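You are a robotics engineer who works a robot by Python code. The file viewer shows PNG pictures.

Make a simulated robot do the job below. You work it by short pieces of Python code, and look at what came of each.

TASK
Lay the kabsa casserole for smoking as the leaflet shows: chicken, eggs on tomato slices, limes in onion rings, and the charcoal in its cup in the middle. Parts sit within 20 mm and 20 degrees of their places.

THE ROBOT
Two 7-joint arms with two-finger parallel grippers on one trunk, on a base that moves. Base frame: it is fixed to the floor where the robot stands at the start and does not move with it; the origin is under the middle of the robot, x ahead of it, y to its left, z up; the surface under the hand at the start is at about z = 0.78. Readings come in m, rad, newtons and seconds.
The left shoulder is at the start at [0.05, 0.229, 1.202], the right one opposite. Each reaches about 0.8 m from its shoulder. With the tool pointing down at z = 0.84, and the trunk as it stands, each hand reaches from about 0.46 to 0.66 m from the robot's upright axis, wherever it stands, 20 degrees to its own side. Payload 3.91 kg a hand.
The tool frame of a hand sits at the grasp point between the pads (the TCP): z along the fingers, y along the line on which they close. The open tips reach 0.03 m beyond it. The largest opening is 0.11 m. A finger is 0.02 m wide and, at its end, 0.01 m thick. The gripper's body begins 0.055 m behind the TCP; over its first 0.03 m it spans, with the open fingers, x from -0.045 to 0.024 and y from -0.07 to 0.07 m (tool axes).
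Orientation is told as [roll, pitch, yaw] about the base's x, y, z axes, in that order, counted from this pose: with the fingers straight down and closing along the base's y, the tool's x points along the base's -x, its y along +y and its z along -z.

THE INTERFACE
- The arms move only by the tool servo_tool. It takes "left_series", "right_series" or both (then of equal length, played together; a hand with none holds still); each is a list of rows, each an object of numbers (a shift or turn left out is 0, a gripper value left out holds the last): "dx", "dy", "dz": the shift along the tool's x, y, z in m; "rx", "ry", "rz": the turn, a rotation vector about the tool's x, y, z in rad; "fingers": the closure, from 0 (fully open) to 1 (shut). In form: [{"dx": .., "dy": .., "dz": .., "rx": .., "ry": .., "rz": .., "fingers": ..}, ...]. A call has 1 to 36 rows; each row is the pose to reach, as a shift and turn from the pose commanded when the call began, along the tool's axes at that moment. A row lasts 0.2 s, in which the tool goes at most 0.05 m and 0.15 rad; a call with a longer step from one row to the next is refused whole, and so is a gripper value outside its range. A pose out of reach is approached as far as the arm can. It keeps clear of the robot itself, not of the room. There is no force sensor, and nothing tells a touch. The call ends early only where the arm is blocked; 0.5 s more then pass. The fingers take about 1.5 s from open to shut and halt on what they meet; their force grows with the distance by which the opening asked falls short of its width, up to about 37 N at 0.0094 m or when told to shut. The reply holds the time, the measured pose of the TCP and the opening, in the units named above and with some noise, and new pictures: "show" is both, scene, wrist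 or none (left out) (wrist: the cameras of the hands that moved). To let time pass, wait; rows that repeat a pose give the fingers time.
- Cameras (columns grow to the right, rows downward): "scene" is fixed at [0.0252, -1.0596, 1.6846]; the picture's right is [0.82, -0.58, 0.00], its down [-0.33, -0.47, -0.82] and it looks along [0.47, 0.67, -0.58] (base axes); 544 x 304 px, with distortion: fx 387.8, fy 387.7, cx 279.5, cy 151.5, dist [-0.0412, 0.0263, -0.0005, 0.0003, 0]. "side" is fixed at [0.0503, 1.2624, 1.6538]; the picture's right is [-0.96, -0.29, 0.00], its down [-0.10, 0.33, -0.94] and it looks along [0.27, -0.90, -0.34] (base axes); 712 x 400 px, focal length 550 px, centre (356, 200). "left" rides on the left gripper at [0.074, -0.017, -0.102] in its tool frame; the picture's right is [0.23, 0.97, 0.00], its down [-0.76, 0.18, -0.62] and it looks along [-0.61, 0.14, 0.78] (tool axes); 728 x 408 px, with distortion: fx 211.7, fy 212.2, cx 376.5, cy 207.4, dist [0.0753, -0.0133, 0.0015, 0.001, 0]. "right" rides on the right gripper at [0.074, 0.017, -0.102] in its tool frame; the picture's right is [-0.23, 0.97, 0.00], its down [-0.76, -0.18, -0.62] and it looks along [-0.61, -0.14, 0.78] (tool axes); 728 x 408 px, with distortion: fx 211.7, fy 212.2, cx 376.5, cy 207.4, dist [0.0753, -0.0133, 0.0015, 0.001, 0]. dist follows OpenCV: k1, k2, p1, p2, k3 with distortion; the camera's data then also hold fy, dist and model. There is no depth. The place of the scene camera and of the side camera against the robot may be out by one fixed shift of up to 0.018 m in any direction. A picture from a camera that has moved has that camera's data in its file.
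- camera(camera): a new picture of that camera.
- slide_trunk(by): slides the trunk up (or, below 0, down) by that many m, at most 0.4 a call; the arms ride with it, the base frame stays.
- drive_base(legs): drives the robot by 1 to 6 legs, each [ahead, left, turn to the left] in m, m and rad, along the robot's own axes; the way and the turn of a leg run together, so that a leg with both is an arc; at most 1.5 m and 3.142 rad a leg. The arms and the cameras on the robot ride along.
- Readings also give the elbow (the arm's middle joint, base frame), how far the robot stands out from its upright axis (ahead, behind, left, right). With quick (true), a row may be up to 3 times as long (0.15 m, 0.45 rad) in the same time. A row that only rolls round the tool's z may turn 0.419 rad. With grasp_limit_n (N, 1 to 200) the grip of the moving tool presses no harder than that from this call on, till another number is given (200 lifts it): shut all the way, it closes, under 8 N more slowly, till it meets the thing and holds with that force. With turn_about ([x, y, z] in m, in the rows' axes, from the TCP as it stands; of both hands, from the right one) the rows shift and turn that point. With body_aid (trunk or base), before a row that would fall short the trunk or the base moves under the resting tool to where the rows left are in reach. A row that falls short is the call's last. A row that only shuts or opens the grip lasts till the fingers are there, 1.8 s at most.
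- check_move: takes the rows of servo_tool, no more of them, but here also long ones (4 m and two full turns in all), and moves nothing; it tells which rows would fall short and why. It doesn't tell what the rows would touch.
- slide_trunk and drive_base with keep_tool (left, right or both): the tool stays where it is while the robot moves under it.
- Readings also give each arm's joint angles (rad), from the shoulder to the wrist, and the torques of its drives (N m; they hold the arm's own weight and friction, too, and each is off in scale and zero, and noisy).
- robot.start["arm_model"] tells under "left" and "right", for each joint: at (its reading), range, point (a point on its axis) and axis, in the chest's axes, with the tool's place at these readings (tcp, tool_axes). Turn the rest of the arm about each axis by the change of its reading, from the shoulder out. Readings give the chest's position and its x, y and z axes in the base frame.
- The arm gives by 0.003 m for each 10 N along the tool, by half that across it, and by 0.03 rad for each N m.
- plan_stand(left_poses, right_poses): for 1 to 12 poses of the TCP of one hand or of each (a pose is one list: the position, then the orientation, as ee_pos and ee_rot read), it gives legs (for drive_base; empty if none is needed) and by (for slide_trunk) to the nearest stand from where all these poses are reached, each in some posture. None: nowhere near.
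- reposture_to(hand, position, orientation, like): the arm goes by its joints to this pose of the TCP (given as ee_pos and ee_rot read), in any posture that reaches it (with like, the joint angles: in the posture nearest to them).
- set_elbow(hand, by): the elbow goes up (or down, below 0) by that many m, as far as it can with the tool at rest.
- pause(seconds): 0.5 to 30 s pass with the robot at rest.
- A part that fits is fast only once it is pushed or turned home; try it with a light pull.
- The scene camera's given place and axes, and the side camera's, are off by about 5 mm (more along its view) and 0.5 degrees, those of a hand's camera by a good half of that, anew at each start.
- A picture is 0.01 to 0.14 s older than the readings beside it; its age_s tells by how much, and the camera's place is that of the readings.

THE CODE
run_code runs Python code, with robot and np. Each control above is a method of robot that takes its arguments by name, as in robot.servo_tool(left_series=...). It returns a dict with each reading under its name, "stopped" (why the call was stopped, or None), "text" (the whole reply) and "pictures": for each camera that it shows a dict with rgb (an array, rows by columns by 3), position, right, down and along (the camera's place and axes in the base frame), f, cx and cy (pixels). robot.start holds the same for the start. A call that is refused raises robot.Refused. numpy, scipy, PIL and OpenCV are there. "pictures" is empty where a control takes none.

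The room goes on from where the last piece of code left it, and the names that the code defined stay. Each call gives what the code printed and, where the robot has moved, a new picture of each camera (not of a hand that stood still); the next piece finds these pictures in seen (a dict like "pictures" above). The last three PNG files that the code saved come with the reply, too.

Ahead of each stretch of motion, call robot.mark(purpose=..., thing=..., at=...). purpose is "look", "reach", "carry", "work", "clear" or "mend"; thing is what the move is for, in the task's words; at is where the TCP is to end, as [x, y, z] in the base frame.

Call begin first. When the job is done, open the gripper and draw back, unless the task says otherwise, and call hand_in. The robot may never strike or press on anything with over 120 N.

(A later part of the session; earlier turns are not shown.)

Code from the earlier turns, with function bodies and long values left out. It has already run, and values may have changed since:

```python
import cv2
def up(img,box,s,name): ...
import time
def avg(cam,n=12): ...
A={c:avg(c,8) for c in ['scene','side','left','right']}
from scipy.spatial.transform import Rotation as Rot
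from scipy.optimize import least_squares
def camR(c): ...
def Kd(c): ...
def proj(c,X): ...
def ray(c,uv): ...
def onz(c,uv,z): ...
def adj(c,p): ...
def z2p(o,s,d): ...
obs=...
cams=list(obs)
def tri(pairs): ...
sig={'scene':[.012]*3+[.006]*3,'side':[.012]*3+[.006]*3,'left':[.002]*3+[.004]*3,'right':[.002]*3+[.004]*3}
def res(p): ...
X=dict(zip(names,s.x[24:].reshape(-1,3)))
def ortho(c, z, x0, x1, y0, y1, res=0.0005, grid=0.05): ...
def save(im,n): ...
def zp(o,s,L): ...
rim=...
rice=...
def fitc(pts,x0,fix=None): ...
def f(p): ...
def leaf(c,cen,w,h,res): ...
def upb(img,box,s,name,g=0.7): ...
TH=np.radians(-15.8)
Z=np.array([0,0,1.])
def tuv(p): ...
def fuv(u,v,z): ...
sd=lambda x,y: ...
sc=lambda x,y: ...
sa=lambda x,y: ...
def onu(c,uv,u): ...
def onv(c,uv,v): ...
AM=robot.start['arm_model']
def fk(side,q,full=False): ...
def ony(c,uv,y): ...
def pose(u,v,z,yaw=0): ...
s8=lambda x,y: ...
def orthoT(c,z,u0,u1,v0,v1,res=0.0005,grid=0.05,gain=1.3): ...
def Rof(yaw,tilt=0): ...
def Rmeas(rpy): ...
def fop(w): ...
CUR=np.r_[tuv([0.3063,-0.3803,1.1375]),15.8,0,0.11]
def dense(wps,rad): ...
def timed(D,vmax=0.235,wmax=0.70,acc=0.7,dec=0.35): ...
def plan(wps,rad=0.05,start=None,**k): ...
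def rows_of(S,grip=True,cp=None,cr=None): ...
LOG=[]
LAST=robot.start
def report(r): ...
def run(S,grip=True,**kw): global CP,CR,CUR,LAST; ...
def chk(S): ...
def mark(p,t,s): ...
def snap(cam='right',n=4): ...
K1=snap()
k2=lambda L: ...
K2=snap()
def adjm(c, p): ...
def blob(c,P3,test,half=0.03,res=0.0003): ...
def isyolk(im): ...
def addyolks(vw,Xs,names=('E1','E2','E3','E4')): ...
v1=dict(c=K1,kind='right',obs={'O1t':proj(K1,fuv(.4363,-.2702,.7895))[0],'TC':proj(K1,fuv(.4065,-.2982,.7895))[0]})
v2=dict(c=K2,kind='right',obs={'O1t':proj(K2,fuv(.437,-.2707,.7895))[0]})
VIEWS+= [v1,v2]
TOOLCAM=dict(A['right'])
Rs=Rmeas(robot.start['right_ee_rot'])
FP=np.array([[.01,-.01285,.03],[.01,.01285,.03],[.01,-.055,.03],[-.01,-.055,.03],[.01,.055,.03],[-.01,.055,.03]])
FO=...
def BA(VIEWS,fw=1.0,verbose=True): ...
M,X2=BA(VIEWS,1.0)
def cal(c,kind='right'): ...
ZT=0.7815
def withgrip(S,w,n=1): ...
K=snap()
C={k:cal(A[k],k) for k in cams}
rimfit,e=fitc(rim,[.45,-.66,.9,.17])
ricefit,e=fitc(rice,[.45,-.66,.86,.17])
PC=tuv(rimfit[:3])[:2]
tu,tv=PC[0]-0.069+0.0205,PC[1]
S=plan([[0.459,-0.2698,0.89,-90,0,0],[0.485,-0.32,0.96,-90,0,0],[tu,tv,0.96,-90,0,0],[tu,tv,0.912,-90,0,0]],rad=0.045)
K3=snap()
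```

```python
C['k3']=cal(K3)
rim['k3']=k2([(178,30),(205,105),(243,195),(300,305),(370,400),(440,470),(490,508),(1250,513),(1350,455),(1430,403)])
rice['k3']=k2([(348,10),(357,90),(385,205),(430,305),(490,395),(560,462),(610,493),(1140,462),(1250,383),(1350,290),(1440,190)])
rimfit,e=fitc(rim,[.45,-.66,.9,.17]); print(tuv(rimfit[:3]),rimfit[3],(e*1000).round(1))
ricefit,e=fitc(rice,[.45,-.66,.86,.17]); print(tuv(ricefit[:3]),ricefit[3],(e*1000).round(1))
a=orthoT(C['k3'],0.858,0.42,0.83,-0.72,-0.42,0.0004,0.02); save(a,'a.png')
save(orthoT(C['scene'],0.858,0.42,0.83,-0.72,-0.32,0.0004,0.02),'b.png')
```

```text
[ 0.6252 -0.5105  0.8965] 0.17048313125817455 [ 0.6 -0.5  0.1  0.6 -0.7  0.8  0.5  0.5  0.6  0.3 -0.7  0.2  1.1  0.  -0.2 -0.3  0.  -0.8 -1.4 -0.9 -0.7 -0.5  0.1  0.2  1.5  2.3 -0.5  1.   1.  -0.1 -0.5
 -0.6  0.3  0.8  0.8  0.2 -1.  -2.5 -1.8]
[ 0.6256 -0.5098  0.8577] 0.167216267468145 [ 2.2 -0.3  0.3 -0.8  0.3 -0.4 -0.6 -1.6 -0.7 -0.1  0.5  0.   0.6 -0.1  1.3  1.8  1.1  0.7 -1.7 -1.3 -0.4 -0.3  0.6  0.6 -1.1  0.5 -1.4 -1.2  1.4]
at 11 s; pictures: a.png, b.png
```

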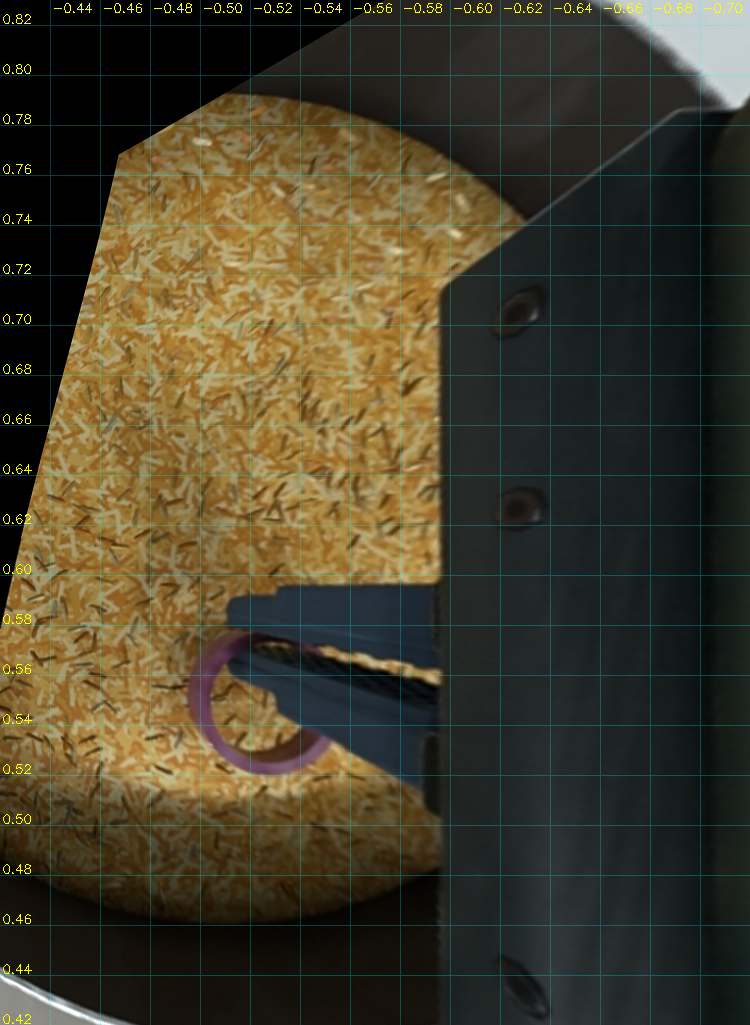

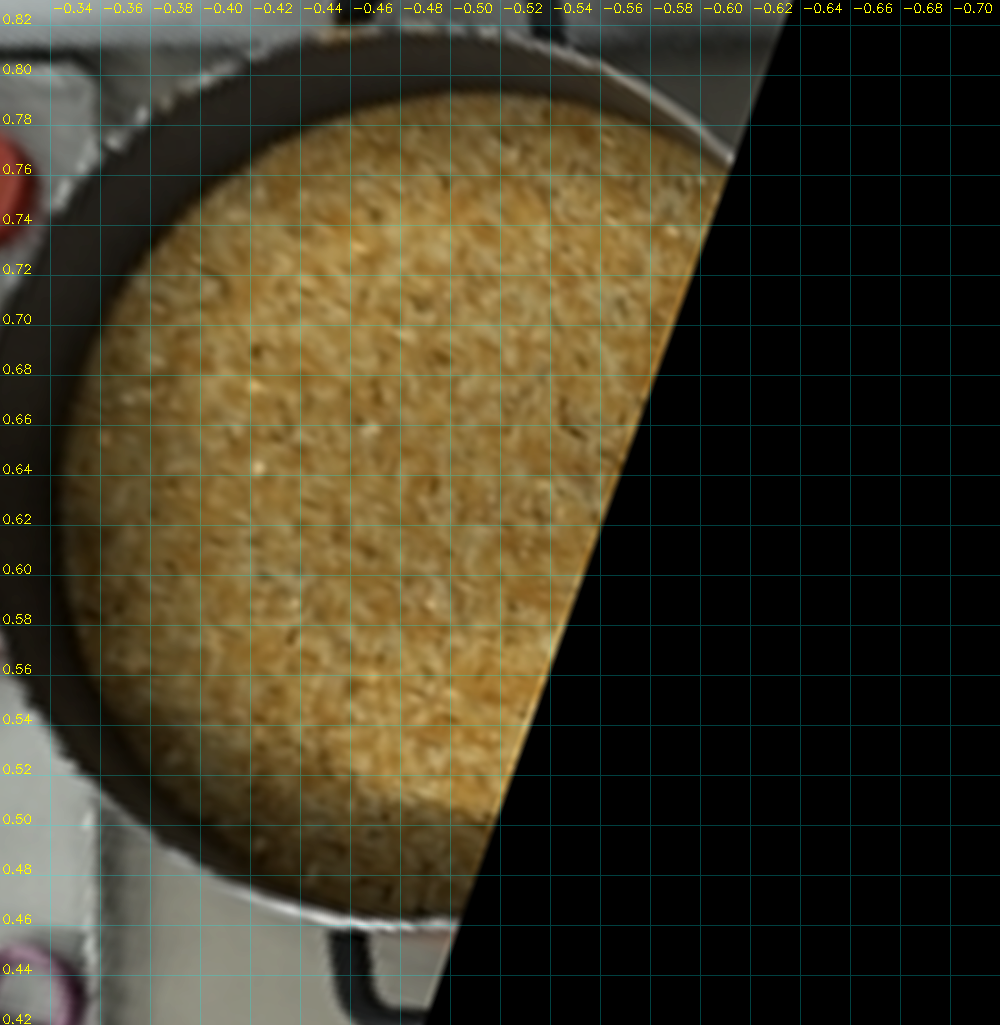

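```python
from scipy.ndimage import gaussian_filter as gf
def hp(im,a,b): g=im.astype(float).mean(2); return gf(g,a)-gf(g,b)
def zscan(c1,c2,u,v,h,zs,a=2.0,b=10,res=0.0005):
    out=[]
    for z in zs:
        p=hp(orthoT(c1,z,u-h,u+h,v-h,v+h,res,0,1),a,b); q=hp(orthoT(c2,z,u-h,u+h,v-h,v+h,res,0,1),a,b)
        p=p-p.mean();q=q-q.mean(); out.append((p*q).sum()/np.sqrt((p*p).sum()*(q*q).sum()))
    i=int(np.argmax(out)); return round(zs[i],4),round(out[i],2)
zs=np.arange(0.845,0.882,0.0005)
for u,v in[(0.63,-0.50),(0.63,-0.55),(0.69,-0.52),(0.74,-0.53),(0.55,-0.465),(0.5,-0.50)]:
    print(u,v,zscan(C['k3'],C['scene'],u,v,0.025,zs),zscan(C['k3'],C['right'],u,v,0.025,zs))
```

```text
0.63 -0.5 (np.float64(0.8545), np.float64(0.48)) (np.float64(0.854), np.float64(0.25))
0.63 -0.55 (np.float64(0.8535), np.float64(0.15)) (np.float64(0.8535), np.float64(0.66))
0.69 -0.52 (np.float64(0.855), np.float64(0.42)) (np.float64(0.8455), np.float64(0.13))
0.74 -0.53 (np.float64(0.856), np.float64(0.43)) (np.float64(0.8695), np.float64(0.1))
0.55 -0.465 (np.float64(0.8535), np.float64(0.49)) (np.float64(0.854), np.float64(0.48))
0.5 -0.5 (np.float64(0.8535), np.float64(0.27)) (np.float64(0.8545), np.float64(0.48))
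at 11 s; pictures: none, as the robot has not moved
```

```python
PC=np.array([0.6253,-0.5103]); ZR=0.8548
S=plan([[PC[0]-0.069+0.021,PC[1],ZR+0.032+0.0018,-90,0,0]],dec=0.15); print(S[:,2])
r=run(withgrip(S,0.022))
K4=snap(); upb(K4['rgb'],(240,60,520,260),4.5,'a.png',0.75)
for u,v in[(0.63,-0.50),(0.63,-0.55),(0.69,-0.53),(0.55,-0.47),(0.6,-0.47),(0.5,-0.49)]:
    print(u,v,zscan(C['k3'],cal(K4),u,v,0.018,np.arange(0.845,0.868,0.0004),1,6,0.0004))
def swivel(r):
    q=r['right_joint angles']; P,Rt,pts,ax=fk('right',q,True); s,e,w=pts[1],pts[3],pts[5]
    d=(w-s)/np.linalg.norm(w-s); h=np.cross(d,Z); h/=np.linalg.norm(h); up_=np.cross(h,d)
    return np.degrees(np.arctan2((e-s)@up_,(e-s)@h))
print([round(swivel(r),1) for r in [robot.start]+LOG])
```

```text
[0.9045 0.8958 0.8905 0.8886]
t=11.9 stop None tcp [ 0.5785 -0.5095  0.8885] err mm [ 1.2  0.8 -0.1] rot err [0.001 0.002 0.002] w 0.0222 
   q [0.747, 1.164, -0.667, 0.869, -1.876, 1.475, -1.717] elbow [ 0.2854 -0.4498  1.1127] chest z 1.2022
0.63 -0.5 (np.float64(0.857), np.float64(0.36))
0.63 -0.55 (np.float64(0.8638), np.float64(0.45))
0.69 -0.53 (np.float64(0.8562), np.float64(0.24))
0.55 -0.47 (np.float64(0.8678), np.float64(0.69))
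0.6 -0.47 (np.float64(0.8678), np.float64(0.4))
0.5 -0.49 (np.float64(0.867), np.float64(0.85))
[np.float64(-17.7), np.float64(4.8), np.float64(-1.5), np.float64(-1.7), np.float64(-14.0), np.float64(-13.4)]
at 12 s; pictures: scene, right, side, a.png
```

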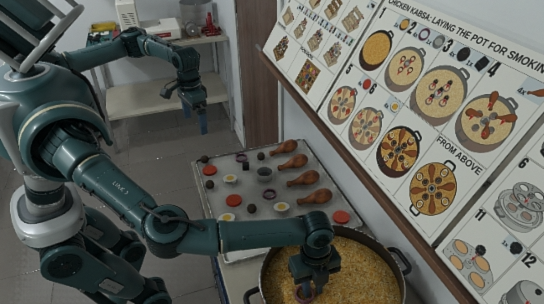

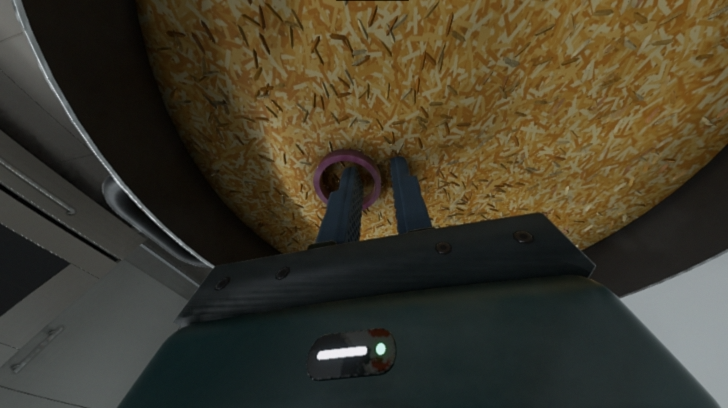

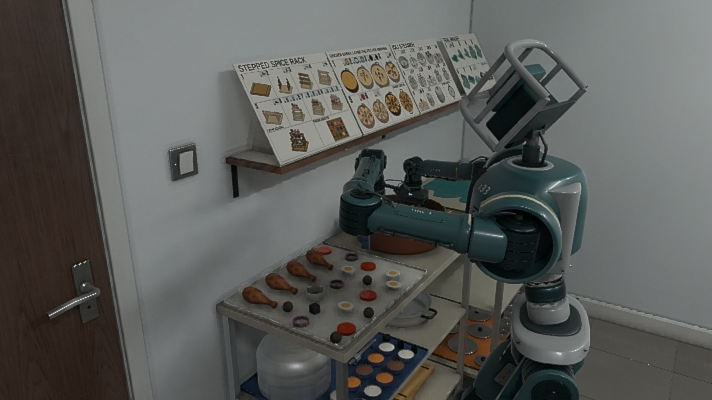

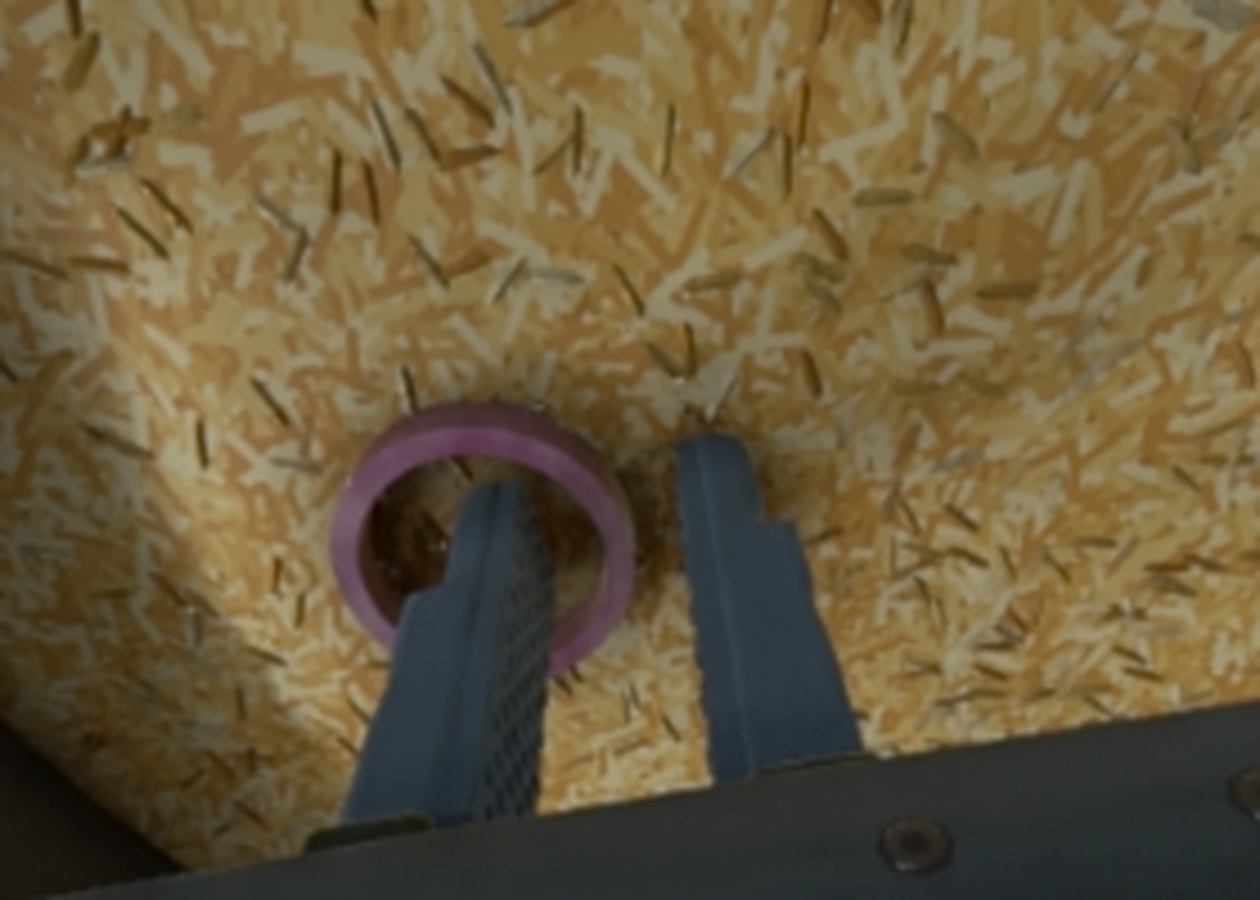

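```python
m_=AM['right']; AX=np.array(m_['axis'],float); AX/=np.linalg.norm(AX,axis=1)[:,None]; PT=np.array(m_['point'],float); AT=np.array(m_['at']); RG=np.array(m_['range']); TC=np.array(m_['tcp']); TA=np.array(m_['tool_axes'],float).T
def rod(a,t):
    K=np.array([[0,-a[2],a[1]],[a[2],0,-a[0]],[-a[1],a[0],0]]); return np.eye(3)+np.sin(t)*K+(1-np.cos(t))*K@K
def fkr(q):
    R=np.eye(3); t=np.zeros(3); pts=np.zeros((7,3)); axs=np.zeros((7,3))
    for i in range(7):
        pts[i]=R@PT[i]+t; axs[i]=R@AX[i]; Ri=rod(AX[i],q[i]-AT[i]); t=R@(PT[i]-Ri@PT[i])+t; R=R@Ri
    return R@TC+t,R@TA,pts,axs
def rv(R): return cv2.Rodrigues(R)[0].ravel()
def ikstep(q,P,R,W=np.ones(7),it=6,bias=None):
    q=np.array(q,float)
    for k in range(it):
        p,r,pts,ax=fkr(q); e=np.r_[P-p,rv(R@r.T)]
        J=np.r_[np.cross(ax,p-pts).T,ax.T]; w=W.copy()
        for _ in range(3):
            Jp=(w[:,None]*J.T)@np.linalg.inv((J*w)@J.T+1e-5*np.eye(6)); dq=Jp@e
            if bias is not None and k==0: dq+= (np.eye(7)-Jp@J)@bias(q)
            bad=((q+dq<RG[:,0])|(q+dq>RG[:,1]))&(w>1e-5)
            if not bad.any(): break
            w[bad]=1e-6
        q=np.clip(q+dq,RG[:,0],RG[:,1])
        if np.abs(e).max()<2e-4: break
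    return q,np.abs(e).max()
def chest(st):  # st=(u0,v0,heading rel. table deg,z)
    return fuv(st[0],st[1],st[3]),Rot.from_euler('z',TH+np.radians(st[2])).as_matrix()
def sim(q,D,st,**k):
    c,Rc=chest(st); Q=[];E=[]
    for s in D:
        q,e=ikstep(q,Rc.T@(fuv(*s[:3])-c),Rc.T@Rof(s[3],s[4]),**k); Q.append(q);E.append(e)
    return np.array(Q),np.array(E)
st0=(0,0,15.8,1.2022); q=AT.copy(); s0=np.r_[tuv([0.3063,-0.3803,1.1375]),15.8,0,0.11]
segs=[[[0.41,-0.278,0.97,-90,0,0.026]],[[0.458,-0.2705,0.89,-90,0,0.026],[0.458,-0.2705,0.85,-90,0,0.026]],[[0.459,-0.2698,ZT+0.032,-90,0,0.026]],
 [[0.459,-0.2698,0.89,-90,0,0],[0.485,-0.32,0.96,-90,0,0],[tu,tv,0.96,-90,0,0],[tu,tv,0.912,-90,0,0]],[list(CUR)]]
for sg,r in zip(segs,LOG):
    D=plan(sg,0.04,start=s0,vmax=0.1,wmax=0.3); Q,E=sim(q,D,st0); print(Q[-1].round(3),r['right_joint angles']); q=np.array(r['right_joint angles']); s0=D[-1]
```

```text
[ 0.545  1.583 -0.706  2.206 -1.658  1.436 -0.661] [0.524, 1.581, -0.682, 2.204, -1.656, 1.44, -0.661]
[ 0.443  1.266 -0.798  1.894 -1.946  1.354 -0.749] [0.438, 1.271, -0.792, 1.901, -1.944, 1.356, -0.75]
[ 0.407  1.206 -0.828  1.819 -2.008  1.295 -0.767] [0.408, 1.208, -0.827, 1.822, -2.005, 1.3, -0.77]
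[ 0.768  1.194 -0.656  0.91  -1.872  1.521 -1.7  ] [0.763, 1.196, -0.656, 0.916, -1.871, 1.52, -1.698]
[ 0.745  1.162 -0.663  0.866 -1.877  1.472 -1.718] [0.747, 1.164, -0.667, 0.869, -1.876, 1.475, -1.717]
at 12 s; pictures: none, as the robot has not moved
```

```python
XT={k:tuv(v) for k,v in X2.items()}
def pp(r,a): return PC+r*np.array([np.cos(np.radians(a)),np.sin(np.radians(a))])
ZC=0.95
def carry(a,b,zc=ZC):
    a=np.array(a,float); b=np.array(b,float)
    w1=a.copy(); w1[2]=max(a[2]+0.07,0.885)
    # point where the hand must be high: 7 cm before the rim
    t=np.linspace(0,1,200)[:,None]; L=a[:2]+(b[:2]-a[:2])*t; i=np.argmax(np.linalg.norm(L-PC,axis=1)<0.17+0.085); f=max(t[i,0],0.05)
    w2=a+(b-a)*f; w2[2]=zc
    w3=b.copy(); w3[2]=zc
    return [w1,w2,w3,b]
def back(b,a,zc=ZC):
    W=carry(a,b,zc); return [W[2],W[1],W[0],np.array(a,float)]
def P6(uv,z,yaw,tilt=0,w=0): return np.array([uv[0],uv[1],z,yaw,tilt,w],float)
dz=0.075
jobs=[('O3',XT['O3'],.8135,-90,0,pp(.069,90),-90),('O2',XT['O2'],.8135,-90,0,pp(.069,-90),-90),('O4',XT['O4'],.8135,-90,0,pp(.069,0),-90),('CUP',XT['CUP'],.823,-90,0,PC,-90),
('L1',XT['L1'],.822,-90,0,pp(.069,-90),-90),('L3',XT['L3'],.822,-90,0,pp(.069,0),-90),('L4',XT['L4'],.822,-90,0,pp(.069,180),-90),('L2',XT['L2'],.822,-150,0,pp(.069,90),-150),('CH',XT['CH'],.825,-140,0,PC,-180),
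('C2',(.785,-.045),.82,-180,20,pp(.125,-45),-225),('C3',(.785,.055),.82,-180,20,pp(.125,45),-135),('C4',(.785,.152),.82,-180,20,pp(.125,135),-45),('C1',(.785,-.142),.82,0,0,pp(.125,-135),-135),
('T3',XT['T3'],.8135,-5,0,pp(.131,90),-90),('T1',XT['T1'],.8135,-90,0,pp(.131,-90),-90),('T2',XT['T2'],.8135,-180,8,pp(.131,0),-180),('T4',XT['T4'],.8135,-180,0,pp(.131,180),-180),
('E3',XT['E3'],.816,-180,10,pp(.131,0),-180),('E2',XT['E2'],.816,-180,0,pp(.131,180),-180),('E4',XT['E4'],.816,-180,0,pp(.131,90),-90),('E1',XT['E1'],.816,-100,0,pp(.131,-90),-90)]
def clear(Q,st):
    c,Rc=chest(st); sh=[];wl=[];el=[];cb=[]
    for q in Q:
        p,r,pts,ax=fkr(q); W=tuv(c+pts@Rc.T); e,w=W[3],W[5]; cam=tuv(c+Rc@(p+r@[0.074,0.017,-0.102]))
        t=np.linspace(0,1,10)[:,None]; F=e+(w-e)*t; rad=np.interp(t[:,0],[0,.2,.4,1],[.075,.06,.05,.04])
        d=np.hypot(np.maximum(0.656-F[:,0],0),np.maximum(1.2-F[:,2],0))-rad
        sh.append(d.min()); wl.append(0.865-max(cam[0]+.025,w[0]+.05)); el.append((F[:,2]-rad).min())
    return min(sh),min(wl),min(el)
def simjobs(st,q,jobs,verbose=True,prev=None):
    out=[]
    for nm,pu,z,y,t,pl,y2 in jobs:
        a=P6(pu,z,y,t); b=P6(pl,z+dz,y2,t)
        if prev is None:
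            h=a.copy(); h[2]=.95
            c,Rc=chest(st); p,r,_,_=fkr(q); s=np.r_[tuv(c+Rc@p),-90+st[2]-15.8,0,0]; D=plan([h,a],0.04,start=s,vmax=.12,wmax=.4)
        else: D=plan(back(prev,a),0.05,start=prev,vmax=.15,wmax=.5)
        D=np.vstack([D,plan(carry(a,b),0.05,start=a,vmax=.15,wmax=.5)])
        Q,E=sim(q,D,st); q=Q[-1]; prev=b
        mg=np.minimum(Q-RG[:,0],RG[:,1]-Q).min(0); cl=clear(Q,st)
        out.append((E.max(),mg,cl))
        if verbose: print('%-4s err %.3f'%(nm,E.max()),'margin',mg.round(2),'shelf,wall,low',np.round(cl,3),'q',q.round(1))
    return q,out
def stand(us,vs,h,z): a=np.radians(h); return (us-.05*np.cos(a)-.229*np.sin(a),vs-.05*np.sin(a)+.229*np.cos(a),h,z)
qn=np.array(LAST['right_joint angles'])
for st in [stand(.285,-.19,50,1.2022),stand(.27,-.19,50,1.15)]:
    print(np.round(st,3)); simjobs(st,qn,jobs)
```

```text
[ 0.077 -0.081 50.     1.202]
O3   err 0.000 margin [1.29 0.34 0.84 0.68 1.04 0.55 1.39] shelf,wall,low [-0.023 -0.014  0.964] q [ 0.6  2.1 -1.7  1.7 -0.9  0.6 -1.5]
O2   err 0.000 margin [0.01 0.3  0.46 0.42 1.23 1.02 0.96] shelf,wall,low [-0.008  0.19   0.963] q [ 1.   2.1 -2.1  1.2 -0.7  0.8 -2. ]
O4   err 0.072 margin [0.   0.   0.52 0.35 1.41 1.1  0.98] shelf,wall,low [-0.013  0.121  1.035] q [ 0.7  1.9 -1.8  1.1 -0.7  0.8 -1.9]
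CUP  err 0.020 margin [0.01 0.05 0.68 0.46 1.28 0.88 1.15] shelf,wall,low [-0.014  0.121  0.993] q [ 0.7  2.1 -1.9  1.5 -0.8  0.7 -1.8]
L1   err 0.000 margin [0.18 0.   0.49 0.18 0.75 1.11 0.97] shelf,wall,low [0.    0.19  0.972] q [ 1.   2.1 -2.1  1.2 -0.7  0.9 -2. ]
L3   err 0.063 margin [0.   0.02 0.55 0.49 1.45 1.09 0.99] shelf,wall,low [-0.019  0.121  1.034] q [ 0.6  1.9 -1.8  1.2 -0.6  0.8 -1.9]
L4   err 0.086 margin [0.   0.   0.56 0.01 1.04 0.98 1.13] shelf,wall,low [-0.011  0.121  1.047] q [ 0.9  2.3 -2.   1.7 -1.   0.6 -1.7]
L2   err 0.054 margin [0.06 0.05 0.61 0.   0.76 1.06 1.13] shelf,wall,low [-0.003  0.142  1.026] q [ 0.6  2.1 -1.7  1.7 -0.9  0.6 -0.5]
CH   err 0.038 margin [0.   0.   0.69 0.35 1.29 1.02 1.99] shelf,wall,low [-0.001  0.141  1.013] q [ 0.7  2.1 -1.9  1.5 -0.8  0.7 -0.3]
C2   err 0.040 margin [0.02 0.28 0.57 0.68 1.26 1.24 1.47] shelf,wall,low [-0.033  0.021  0.998] q [ 0.8  1.9 -2.   1.1 -0.7  0.5  0.5]
C3   err 0.054 margin [0.   0.   0.63 0.73 1.33 1.33 1.44] shelf,wall,low [-0.035  0.023  1.013] q [ 1.   2.  -1.9  1.4 -0.7  0.6 -1.1]
C4   err 0.083 margin [0.   0.01 0.61 0.49 1.33 0.97 0.53] shelf,wall,low [-0.033  0.03   1.034] q [ 1.   2.3 -2.   1.7 -0.9  1.  -2.5]
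C1   err 0.000 margin [1.86 0.18 0.39 0.7  1.2  0.69 0.54] shelf,wall,low [-0.018  0.03   0.97 ] q [ 1.   2.3 -2.2  1.4 -0.8  0.8 -1.3]
T3   err 0.000 margin [1.87 0.18 0.43 0.67 1.42 0.81 0.4 ] shelf,wall,low [-0.025  0.021  0.964] q [ 0.7  2.1 -1.7  1.8 -1.3  0.7 -1.2]
T1   err 0.000 margin [1.54 0.26 0.29 0.36 1.04 0.9  0.82] shelf,wall,low [0.029 0.19  0.964] q [ 1.4  2.1 -2.3  0.8 -0.9  1.1 -2.2]
T2   err 0.023 margin [0.05 0.02 0.37 0.01 1.84 0.9  0.83] shelf,wall,low [-0.041  0.025  0.985] q [-0.6  1.9 -1.1  0.9  0.4  0.8 -0.8]
T4   err 0.069 margin [0.   0.   0.78 0.02 0.79 1.05 0.72] shelf,wall,low [-0.043  0.025  1.033] q [-0.3  2.1 -1.8  1.8 -2.  -0.6  1.3]
E3   err 0.000 margin [0.25 0.   0.77 0.25 0.73 1.2  1.04] shelf,wall,low [-0.019  0.029  0.963] q [ 0.7  1.8 -1.8  1.  -0.6  0.8 -0.4]
E2   err 0.020 margin [0.01 0.02 0.52 0.   1.76 1.19 1.83] shelf,wall,low [-0.015  0.029  0.966] q [ 0.3  2.2 -2.   1.8  0.2  0.3 -1.2]
E4   err 0.184 margin [0.03 0.   0.11 0.01 1.08 0.91 0.  ] shelf,wall,low [0.013 0.195 0.885] q [ 1.1  1.8 -2.5  1.9  0.6 -0.3 -3. ]
E1   err 0.167 margin [0.78 0.02 0.15 0.   1.6  0.94 0.  ] shelf,wall,low [0.024 0.19  0.895] q [-0.2  1.7 -2.1  0.8  0.8  1.1 -2.8]
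[ 0.062 -0.081 50.     1.15 ]
O3   err 0.000 margin [1.42 0.27 0.93 0.72 1.03 0.54 1.37] shelf,wall,low [-0.001 -0.001  0.964] q [ 0.7  2.2 -1.6  1.7 -1.   0.8 -1.5]
O2   err 0.000 margin [0.09 0.24 0.96 0.45 0.8  0.01 1.12] shelf,wall,low [0.019 0.19  0.944] q [-1.   0.8  1.5  1.2 -2.1  1.7 -1.9]
O4   err 0.043 margin [0.   0.   0.9  0.38 0.8  0.   1.12] shelf,wall,low [-0.002  0.121  0.945] q [ 0.7  2.  -1.7  1.1 -0.8  1.  -1.8]
CUP  err 0.000 margin [0.02 0.22 0.81 0.49 1.45 0.87 1.2 ] shelf,wall,low [-0.003  0.121  0.973] q [ 0.9  2.2 -1.8  1.5 -0.9  0.9 -1.7]
L1   err 0.000 margin [0.75 0.14 0.67 0.19 1.02 0.93 1.04] shelf,wall,low [0.032 0.19  0.972] q [ 1.   2.2 -1.9  1.2 -0.9  1.  -2. ]
L3   err 0.045 margin [0.   0.05 0.72 0.53 1.46 0.77 1.05] shelf,wall,low [-0.004  0.121  1.01 ] q [ 0.8  2.  -1.7  1.1 -0.8  1.  -1.8]
L4   err 0.064 margin [0.   0.   0.96 0.02 0.9  0.01 1.22] shelf,wall,low [0.003 0.121 0.937] q [-1.1  0.5  1.5  1.7 -2.   1.8 -1.6]
L2   err 0.014 margin [0.   0.   0.94 0.   0.92 0.01 1.15] shelf,wall,low [0.01  0.142 0.941] q [ 0.8  2.2 -1.6  1.7 -1.   0.9 -0.4]
CH   err 0.016 margin [0.01 0.   0.82 0.38 1.32 0.71 2.1 ] shelf,wall,low [0.019 0.141 0.99 ] q [ 0.8  2.2 -1.7  1.5 -0.9  0.9 -0.2]
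C2   err 0.000 margin [0.01 0.27 0.74 0.72 1.34 1.06 1.71] shelf,wall,low [-0.012  0.02   0.959] q [ 0.7  2.  -1.8  1.1 -0.8  0.6  0.5]
C3   err 0.029 margin [0.   0.02 0.79 0.76 1.4  1.19 1.6 ] shelf,wall,low [-0.016  0.021  0.986] q [ 0.9  2.1 -1.7  1.4 -0.7  0.8 -1. ]
C4   err 0.068 margin [0.   0.01 0.77 0.51 1.36 0.77 0.61] shelf,wall,low [-0.014  0.027  1.014] q [ 1.   2.3 -1.8  1.7 -0.9  1.2 -2.4]
C1   err 0.000 margin [1.9  0.1  0.57 0.73 1.16 0.52 0.55] shelf,wall,low [-0.002  0.03   0.97 ] q [ 1.   2.4 -2.   1.4 -0.9  0.9 -1.2]
T3   err 0.000 margin [1.87 0.11 0.61 0.69 1.37 0.64 0.4 ] shelf,wall,low [-0.008  0.021  0.964] q [ 0.8  2.2 -1.5  1.8 -1.2  0.9 -1.2]
T1   err 0.000 margin [1.65 0.2  0.53 0.38 1.2  0.75 0.86] shelf,wall,low [0.029 0.19  0.964] q [ 1.3  2.1 -2.   0.8 -1.   1.2 -2.1]
T2   err 0.000 margin [0.15 0.   0.59 0.   0.69 0.75 0.58] shelf,wall,low [-0.007  0.025  0.962] q [ 0.8  1.9 -1.6  0.9 -0.8  1.  -0.3]
T4   err 0.045 margin [0.   0.01 0.93 0.01 0.89 0.06 0.89] shelf,wall,low [-0.008  0.025  0.946] q [-1.1  0.3  1.5  1.9 -2.   1.8 -0.1]
E3   err 0.000 margin [0.01 0.76 0.93 0.27 0.77 0.07 1.74] shelf,wall,low [0.023 0.029 0.945] q [-0.8  1.1  1.2  1.  -2.   1.5 -0.2]
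E2   err 0.027 margin [0.   0.75 0.93 0.   0.65 0.04 1.37] shelf,wall,low [0.022 0.029 0.933] q [-1.1  0.4  1.5  1.9 -2.   1.8 -0.1]
E4   err 0.000 margin [0.   0.11 0.93 0.02 0.92 0.   1.02] shelf,wall,low [0.01  0.19  0.942] q [ 0.7  2.2 -1.5  1.8 -1.2  0.9 -1.2]
E1   err 0.000 margin [1.48 0.04 0.52 0.02 0.79 0.78 0.84] shelf,wall,low [0.035 0.19  0.966] q [ 1.3  2.1 -2.   0.8 -0.9  1.2 -2.2]
at 12 s; pictures: none, as the robot has not moved
```

```python
def swv(q):
    p,r,pts,ax=fkr(q); s,e,w=pts[1],pts[3],pts[5]
    d=(w-s)/np.linalg.norm(w-s); h=np.cross(d,Z); h/=np.linalg.norm(h); up_=np.cross(h,d)
    return np.degrees(np.arctan2((e-s)@up_,(e-s)@h))
def iksw(s,st,sw,q0=None):
    c,Rc=chest(st); P=Rc.T@(fuv(*s[:3])-c); R=Rc.T@Rof(s[3],s[4])
    def f(q):
        p,r,_,_=fkr(q); return np.r_[(P-p)*10,rv(R@r.T),np.radians(swv(q)-sw)]
    q0=np.array([.5,.9,-.4,1.6,-1.9,1.6,-1.]) if q0 is None else q0
    o=least_squares(f,np.clip(q0,RG[:,0]+1e-3,RG[:,1]-1e-3),bounds=(RG[:,0],RG[:,1])); return o.x,np.abs(o.fun).max()
def trial(st,sw,jobs,verbose=False):
    prev=P6(jobs[0][1],.95,jobs[0][3],jobs[0][4]); q,e=iksw(prev,st,sw); out=[]; first=True
    for nm,pu,z,y,t,pl,y2 in jobs:
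        a=P6(pu,z,y,t); b=P6(pl,z+dz,y2,t)
        D=plan([a],start=prev) if first else plan(back(prev,a),0.05,start=prev); first=False
        D=np.vstack([D,plan(carry(a,b),0.05,start=a)]); D=np.vstack([D[:1],np.stack([(D[1:]+D[:-1])/2,D[1:]],1).reshape(-1,6)])
        Q,E=sim(q,D,st,it=4); q=Q[-1]; prev=b
        mg=np.minimum(Q-RG[:,0],RG[:,1]-Q).min(0); cl=clear(Q[::2],st); out.append(np.r_[E.max(),mg.min(),cl,swv(q),np.abs(np.diff(Q,axis=0)).max()])
        if verbose: print('%-4s err %.3f'%(nm,E.max()),'margin',mg.round(2),'shelf,wall,low',np.round(cl,3),'q',q.round(1),'sw %.0f'%swv(q))
    return np.array(out)
t0=time.time()
for h,us in [(20,.235),(35,.26),(50,.28)]:
  for zt in (1.2,1.13):
    for sw in (-25,-45):
        st=stand(us,-.19,h,zt); o=trial(st,sw,jobs[:17])
        print(h,zt,sw,'fails',[jobs[i][0] for i in np.where(o[:,0]>.004)[0]],'lim',int((o[:,1]<.03).sum()),'shelf %.3f low %.3f'%(o[:,2].min(),o[:,4].min()),'sw',o[::4,5].round(),'step %.2f'%o[:,6].max())
print(time.time()-t0)
```

```text
20 1.2 -25 fails ['O4', 'CUP', 'C2', 'C4'] lim 5 shelf -0.003 low 0.871 sw [24. 19. 29. 56. 52.] step 0.49
20 1.2 -45 fails ['L3', 'L4', 'C4', 'T1', 'T2', 'T4'] lim 7 shelf -0.018 low 0.878 sw [-33.   3. -12.  56.  54.] step 1.61
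20 1.13 -25 fails ['T1', 'T2', 'T4'] lim 7 shelf -0.012 low 0.864 sw [ 19.  19.  20.  44. -24.] step 0.59
20 1.13 -45 fails ['O2', 'O4', 'CUP', 'L3', 'L4', 'L2', 'CH', 'C2', 'C3', 'C4', 'C1', 'T3', 'T2', 'T4'] lim 17 shelf -0.025 low 0.865 sw [-23.  -6.  -8.  69. -24.] step 0.47
35 1.2 -25 fails ['CUP', 'L3', 'L2', 'CH', 'C4', 'C1', 'T3', 'T2', 'T4'] lim 9 shelf -0.046 low 0.893 sw [-30.  56.  54.  91.  62.] step 1.19
35 1.2 -45 fails ['L3', 'L4', 'L2', 'CH', 'C4', 'C1', 'T3', 'T2', 'T4'] lim 11 shelf -0.046 low 0.887 sw [-39. -21.  54.  91.  62.] step 1.19
35 1.13 -25 fails ['O4', 'CUP', 'L3', 'L4', 'L2', 'CH', 'C2', 'C3', 'C4', 'T4'] lim 13 shelf -0.009 low 0.896 sw [-30. -26. -30.  27.  46.] step 0.98
35 1.13 -45 fails ['O4', 'CUP', 'L3', 'L4', 'L2', 'CH', 'C2', 'C3', 'C4', 'T4'] lim 13 shelf -0.009 low 0.888 sw [-30. -26. -30.  27.  46.] step 0.98
50 1.2 -25 fails ['O4', 'L3', 'L4', 'L2', 'CH', 'C2', 'C3', 'C4', 'T2', 'T4'] lim 8 shelf -0.038 low 0.916 sw [-26. -23.  12.  60.  63.] step 1.57
50 1.2 -45 fails ['L3', 'L4', 'L2', 'CH', 'C2', 'C3', 'C4', 'T2', 'T4'] lim 12 shelf -0.038 low 0.906 sw [-37. -22.  12.  79.  63.] step 1.57
50 1.13 -25 fails ['O4', 'L3', 'L4', 'L2', 'C3', 'C4', 'T2', 'T4'] lim 13 shelf -0.015 low 0.926 sw [-28. -26.  47.  43. -26.] step 0.53
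50 1.13 -45 fails ['O4', 'L3', 'L4', 'L2', 'C3', 'C4', 'T2', 'T4'] lim 13 shelf -0.015 low 0.902 sw [-28. -26.  47.  43. -26.] step 0.46
45.21432566642761
at 12 s; pictures: none, as the robot has not moved
```

```python
print('knee outline',ony(C['scene'],[s8(892,665),s8(860,600),s8(800,578),s8(670,660)],-0.195),ony(C['scene'],[s8(832,500),s8(770,457)],-0.09))
k10=lambda L: zp((190,0),10,L)
print('K1',ony(cal(K1),k10([(828,185),(730,90),(400,405),(775,235),(475,385)]),-0.195))
print('hip',ony(C['scene'],[sc(258,1066)],-0.2),'pelvis front',ony(C['side'],[sa(998,960),sa(998,1030)],0.0),'chest front',ony(C['side'],[sa(855,600),sa(832,270)],0.05))
def u0max(h): a=np.radians(h); return 0.389-0.03-(0.19*np.cos(a)+0.2*np.sin(a))
def standh(vs,h,z=1.2022): a=np.radians(h); return (u0max(h),vs-.05*np.sin(a)+.229*np.cos(a),h,z)
def one(st,job,sw=-12,zc=0.945):
    nm,pu,z,y,t,pl,y2=job; a=P6(pu,z,y,t); b=P6(pl,z+dz,y2,t); q,e=iksw(a,st,sw)
    D=plan(carry(a,b,zc),0.05,start=a); Q,E=sim(q,D,st,it=5)
    mg=np.minimum(Q-RG[:,0],RG[:,1]-Q).min(0); return max(e/10,E.max()),mg,clear(Q,st),Q
jobs=[('O3',XT['O3'],.8135,-180,8,pp(.069,-90),-210),('O2',XT['O2'],.8135,-180,8,pp(.069,0),-200),('O4',XT['O4'],.8135,-100,0,pp(.069,90),-100),('CUP',XT['CUP'],.823,-180,0,PC,-180),
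('L1',XT['L1'],.822,-180,10,pp(.069,-90),-210),('L3',XT['L3'],.822,-150,10,pp(.069,0),-200),('L4',XT['L4'],.822,-90,0,pp(.069,180),-120),('L2',XT['L2'],.822,-180,0,pp(.069,90),-180),('CH',XT['CH'],.825,-140,0,PC,-180),
('C2',(.785,-.045),.82,-180,25,pp(.125,-45),-225),('C3',(.785,.055),.82,-180,25,pp(.125,45),-135),('C4',(.785,.152),.82,-180,30,pp(.125,135),-45),('C1',(.785,-.142),.82,0,-15,pp(.125,-135),-135),
('T3',XT['T3'],.8135,-5,-10,pp(.131,90),-90),('T1',XT['T1'],.8135,-90,-10,pp(.131,-90),-90),('T2',XT['T2'],.8135,-180,10,pp(.131,0),-180),('T4',XT['T4'],.8135,-180,0,pp(.131,180),-180),
('E3',XT['E3'],.816,-180,15,pp(.131,0),-180),('E2',XT['E2'],.816,-180,0,pp(.131,180),-180),('E4',XT['E4'],.816,-180,0,pp(.131,90),-90),('E1',XT['E1'],.816,-100,-15,pp(.131,-90),-90)]
for h,vs in [(10,-.16),(10,-.22),(16,-.18)]:
    st=standh(vs,h); print(np.round(st,3))
    for j in jobs:
        e,mg,cl,Q=one(st,j); print('%-4s err %.3f'%(j[0],e),mg.round(2),np.round(cl,3),'J1',Q[[0,-1],0].round(1),'J2',Q[[0,-1],1].round(1),'sw %.0f'%swv(Q[-1]))
```

```text
knee outline [[ 0.1709 -0.195   0.4565]
 [ 0.1659 -0.195   0.5092]
 [ 0.1455 -0.195   0.5422]
 [ 0.0874 -0.195   0.5338]] [[ 0.183  -0.09    0.446 ]
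 [ 0.1626 -0.09    0.4942]]
K1 [[ 0.1832 -0.195   0.4791]
 [ 0.201  -0.195   0.559 ]
 [ 0.1129 -0.195   0.5537]
 [ 0.1676 -0.195   0.4777]
 [ 0.1187 -0.195   0.5339]]
hip [[-0.0646 -0.2     0.8381]] pelvis front [[0.0295 0.     0.8877]
 [0.0236 0.     0.8242]] chest front [[0.1565 0.05   1.1949]
 [0.1881 0.05   1.4315]]
[ 0.137  0.057 10.     1.202]
O3   err 0.000 [1.75 1.1  1.68 0.86 0.79 0.5  2.43] [0.029 0.1   0.976] J1 [0.7 0.6] J2 [1.  1.3] sw 2
O2   err 0.000 [1.91 1.17 1.24 0.62 0.67 0.52 1.83] [0.027 0.096 0.976] J1 [0.9 1. ] J2 [0.8 1.2] sw 0
O4   err 0.000 [1.7  0.47 0.97 0.6  0.91 0.49 1.7 ] [0.035 0.185 0.979] J1 [1.2 1.2] J2 [0.1 1.4] sw 13
CUP  err 0.000 [1.79 0.86 1.11 0.7  0.89 0.46 1.79] [0.032 0.14  0.989] J1 [1.1 1.1] J2 [0.5 1.4] sw 11
L1   err 0.000 [1.76 0.9  1.45 0.28 0.53 0.52 1.78] [0.056 0.175 0.984] J1 [0.6 0.7] J2 [1.  1.4] sw 8
L3   err 0.000 [1.73 0.59 1.03 0.75 0.79 0.6  2.12] [0.028 0.1   0.984] J1 [1.2 1.1] J2 [0.2 1.3] sw 7
L4   err 0.000 [1.63 0.41 0.84 0.2  0.86 0.46 1.87] [0.085 0.232 0.988] J1 [1.2 1.3] J2 [0.  1.6] sw 19
L2   err 0.000 [1.65 0.91 0.85 0.2  0.72 0.46 1.15] [0.039 0.141 0.987] J1 [1.1 1.2] J2 [0.5 1.4] sw 13
CH   err 0.000 [1.75 0.7  1.02 0.58 0.88 0.46 2.24] [0.034 0.141 0.99 ] J1 [1.1 1.1] J2 [0.3 1.4] sw 12
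C2   err 0.000 [1.83 0.91 1.21 0.61 0.55 0.75 2.  ] [0.039 0.031 0.967] J1 [1.1 1. ] J2 [0.5 1.2] sw 2
C3   err 0.000 [1.75 0.64 1.12 0.93 0.56 0.8  1.96] [0.04  0.031 0.967] J1 [1.1 1. ] J2 [0.2 1.3] sw 7
C4   err 0.000 [1.72 0.31 1.04 0.57 0.51 0.38 0.51] [0.059 0.042 0.961] J1 [1.2 1.1] J2 [-0.1  1.4] sw 18
C1   err 0.000 [1.85 0.99 1.32 0.91 0.77 0.5  0.49] [0.031 0.079 0.98 ] J1 [1.1 0.8] J2 [0.6 1.5] sw 19
T3   err 0.000 [1.85 1.1  1.4  0.81 0.89 0.46 0.25] [0.026 0.054 0.976] J1 [1.1 0.8] J2 [0.7 1.3] sw 4
T1   err 0.002 [1.73 1.09 1.65 0.04 0.67 0.27 0.65] [0.037 0.19  0.975] J1 [0.6 1.1] J2 [1. 1.] sw -22
T2   err 0.008 [1.63 1.16 1.08 0.02 0.46 0.48 1.46] [0.022 0.032 0.977] J1 [0.8 1.2] J2 [0.9 0.9] sw -9
T4   err 0.000 [1.63 0.61 0.79 0.11 0.8  0.47 1.14] [0.099 0.272 0.979] J1 [1.1 1.3] J2 [0.2 1.8] sw 22
E3   err 0.000 [1.83 1.29 1.5  0.28 0.55 0.61 2.  ] [0.029 0.039 0.975] J1 [0.7 1.1] J2 [1.  0.9] sw -23
E2   err 0.000 [1.5  0.56 1.45 0.1  0.59 0.47 1.76] [0.139 0.272 0.981] J1 [0.4 0.4] J2 [1.1 1.8] sw 40
E4   err 0.000 [1.65 0.9  0.97 0.42 0.78 0.48 1.42] [0.038 0.19  0.981] J1 [1.1 1.2] J2 [0.5 1.4] sw 12
E1   err 0.000 [1.54 0.91 1.67 0.27 0.58 0.23 0.88] [0.044 0.19  0.975] J1 [0.4 0.8] J2 [1.1 1.1] sw -20
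[ 0.137 -0.003 10.     1.202]
O3   err 0.000 [1.8  1.06 1.52 0.82 0.76 0.48 2.27] [0.029 0.1   0.976] J1 [0.8 0.7] J2 [0.9 1.5] sw 11
O2   err 0.000 [1.83 1.01 1.12 0.65 0.69 0.5  1.71] [0.027 0.096 0.976] J1 [1. 1.] J2 [0.6 1.2] sw 4
O4   err 0.000 [1.66 0.26 0.96 0.61 0.95 0.5  1.9 ] [0.035 0.185 0.979] J1 [1.2 1.2] J2 [-0.1  1.4] sw 11
CUP  err 0.000 [1.74 0.68 1.06 0.69 0.91 0.47 1.74] [0.032 0.14  0.989] J1 [1.2 1.1] J2 [0.3 1.4] sw 11
L1   err 0.000 [2.   0.95 1.18 0.29 0.54 0.48 1.6 ] [0.056 0.175 0.984] J1 [0.9 0.9] J2 [0.9 1.5] sw 14
L3   err 0.000 [1.7  0.38 1.01 0.76 0.83 0.59 2.04] [0.028 0.1   0.984] J1 [1.2 1.1] J2 [-0.   1.3] sw 8
L4   err 0.000 [1.63 0.21 0.84 0.23 0.91 0.46 2.08] [0.084 0.232 0.988] J1 [1.2 1.3] J2 [-0.2  1.6] sw 17
L2   err 0.000 [1.61 0.7  0.83 0.27 0.78 0.46 1.1 ] [0.039 0.141 0.987] J1 [1.1 1.3] J2 [0.3 1.4] sw 12
CH   err 0.000 [1.72 0.5  0.99 0.59 0.92 0.46 2.18] [0.034 0.141 0.99 ] J1 [1.2 1.1] J2 [0.1 1.4] sw 11
C2   err 0.000 [1.78 0.76 1.15 0.95 0.55 0.7  1.88] [0.039 0.031 0.967] J1 [1.1 1. ] J2 [0.4 1.3] sw 7
C3   err 0.000 [1.71 0.43 1.08 0.68 0.59 0.8  1.95] [0.04  0.031 0.967] J1 [1.2 1.1] J2 [0.  1.3] sw 8
C4   err 0.028 [1.01 0.01 0.03 0.1  1.11 0.52 0.65] [0.026 0.043 0.965] J1 [1.3 1.8] J2 [-0.4  1.4] sw 25
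C1   err 0.000 [1.8  0.93 1.25 0.82 0.76 0.43 0.6 ] [0.031 0.079 0.98 ] J1 [1.1 0.8] J2 [0.5 1.6] sw 19
T3   err 0.000 [1.81 1.03 1.34 0.81 0.86 0.4  0.39] [0.026 0.054 0.976] J1 [1.1 0.9] J2 [0.6 1.3] sw 0
T1   err 0.000 [1.92 1.09 1.43 0.57 0.69 0.24 1.15] [0.037 0.19  0.975] J1 [0.8 0.8] J2 [0.9 1.3] sw 3
T2   err 0.000 [1.69 1.05 0.94 0.29 0.51 0.46 1.31] [0.021 0.029 0.977] J1 [1.  1.2] J2 [0.6 1. ] sw 2
T4   err 0.000 [1.61 0.41 0.79 0.11 0.85 0.47 1.13] [0.091 0.272 0.979] J1 [1.1 1.3] J2 [0.  1.8] sw 20
E3   err 0.000 [1.91 1.25 1.3  0.6  0.54 0.58 1.85] [0.028 0.039 0.975] J1 [0.9 1. ] J2 [0.8 1.1] sw -7
E2   err 0.000 [1.9  0.67 1.17 0.09 0.61 0.46 1.52] [0.139 0.272 0.981] J1 [0.8 0.8] J2 [0.9 1.8] sw 29
E4   err 0.000 [1.58 0.7  0.93 0.47 0.83 0.48 1.37] [0.038 0.19  0.981] J1 [1.1 1.3] J2 [0.3 1.3] sw 10
E1   err 0.000 [1.86 1.   1.31 0.27 0.64 0.18 1.25] [0.044 0.19  0.975] J1 [0.7 0.8] J2 [1.  1.3] sw 6
[ 0.121  0.026 16.     1.202]
O3   err 0.000 [1.47 0.9  1.81 0.83 0.77 0.51 2.36] [0.029 0.1   0.976] J1 [0.5 0.3] J2 [1.1 1.5] sw 21
O2   err 0.000 [1.99 1.1  1.28 0.6  0.67 0.51 1.77] [0.027 0.096 0.976] J1 [0.9 0.9] J2 [0.8 1.3] sw 7
O4   err 0.000 [1.72 0.51 1.01 0.58 0.92 0.49 1.77] [0.035 0.185 0.979] J1 [1.2 1.1] J2 [0.1 1.5] sw 16
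CUP  err 0.000 [1.8  0.91 1.14 0.67 0.89 0.46 1.75] [0.032 0.14  0.989] J1 [1.1 1. ] J2 [0.5 1.5] sw 17
L1   err 0.000 [1.7  0.76 1.5  0.26 0.52 0.51 1.7 ] [0.056 0.175 0.984] J1 [0.6 0.5] J2 [1.  1.6] sw 24
L3   err 0.000 [1.73 0.62 1.06 0.72 0.8  0.59 2.08] [0.028 0.1   0.984] J1 [1.2 1.1] J2 [0.2 1.4] sw 12
L4   err 0.000 [1.68 0.43 0.87 0.19 0.87 0.46 1.94] [0.082 0.232 0.988] J1 [1.2 1.2] J2 [0.  1.8] sw 22
L2   err 0.000 [1.7  0.92 0.89 0.2  0.73 0.46 1.11] [0.039 0.141 0.987] J1 [1.1 1.2] J2 [0.5 1.5] sw 16
CH   err 0.000 [1.76 0.73 1.05 0.56 0.89 0.46 2.2 ] [0.034 0.141 0.99 ] J1 [1.1 1.1] J2 [0.3 1.5] sw 17
C2   err 0.000 [1.85 0.97 1.25 0.8  0.53 0.74 1.94] [0.038 0.031 0.967] J1 [1.1 0.9] J2 [0.6 1.3] sw 11
C3   err 0.000 [1.76 0.69 1.15 0.9  0.55 0.79 1.93] [0.039 0.031 0.967] J1 [1.1 1. ] J2 [0.3 1.4] sw 14
C4   err 0.000 [1.72 0.33 1.   0.48 0.53 0.45 0.56] [0.059 0.042 0.961] J1 [1.2 1.1] J2 [-0.1  1.6] sw 23
C1   err 0.000 [1.89 0.84 1.28 0.85 0.76 0.51 0.55] [0.031 0.079 0.98 ] J1 [1.  0.7] J2 [0.7 1.7] sw 29
T3   err 0.000 [1.9  1.11 1.47 0.84 0.87 0.48 0.32] [0.025 0.054 0.976] J1 [1.  0.7] J2 [0.8 1.4] sw 8
T1   err 0.000 [1.53 0.91 1.76 0.56 0.67 0.28 0.94] [0.037 0.19  0.975] J1 [0.5 0.6] J2 [1.1 1.3] sw -5
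T2   err 0.000 [1.81 1.07 1.11 0.22 0.47 0.46 1.38] [0.021 0.029 0.977] J1 [0.8 1.1] J2 [0.9 1. ] sw -4
T4   err 0.000 [1.69 0.56 0.77 0.09 0.81 0.47 1.11] [0.09  0.272 0.979] J1 [1.1 1.3] J2 [0.2 1.9] sw 25
E3   err 0.000 [1.76 1.18 1.58 0.57 0.54 0.61 1.93] [0.028 0.039 0.975] J1 [0.6 0.9] J2 [1.  1.1] sw -15
E2   err 0.000 [1.44 0.46 1.3  0.08 0.58 0.48 1.65] [0.139 0.272 0.981] J1 [0.3 0.4] J2 [1.1 1.9] sw 48
E4   err 0.000 [1.69 0.93 1.   0.41 0.79 0.48 1.37] [0.038 0.19  0.981] J1 [1.1 1.2] J2 [0.5 1.5] sw 14
E1   err 0.000 [1.43 0.74 1.73 0.24 0.59 0.23 1.06] [0.044 0.19  0.975] J1 [0.3 0.5] J2 [1.1 1.3] sw -2
at 12 s; pictures: none, as the robot has not moved
```

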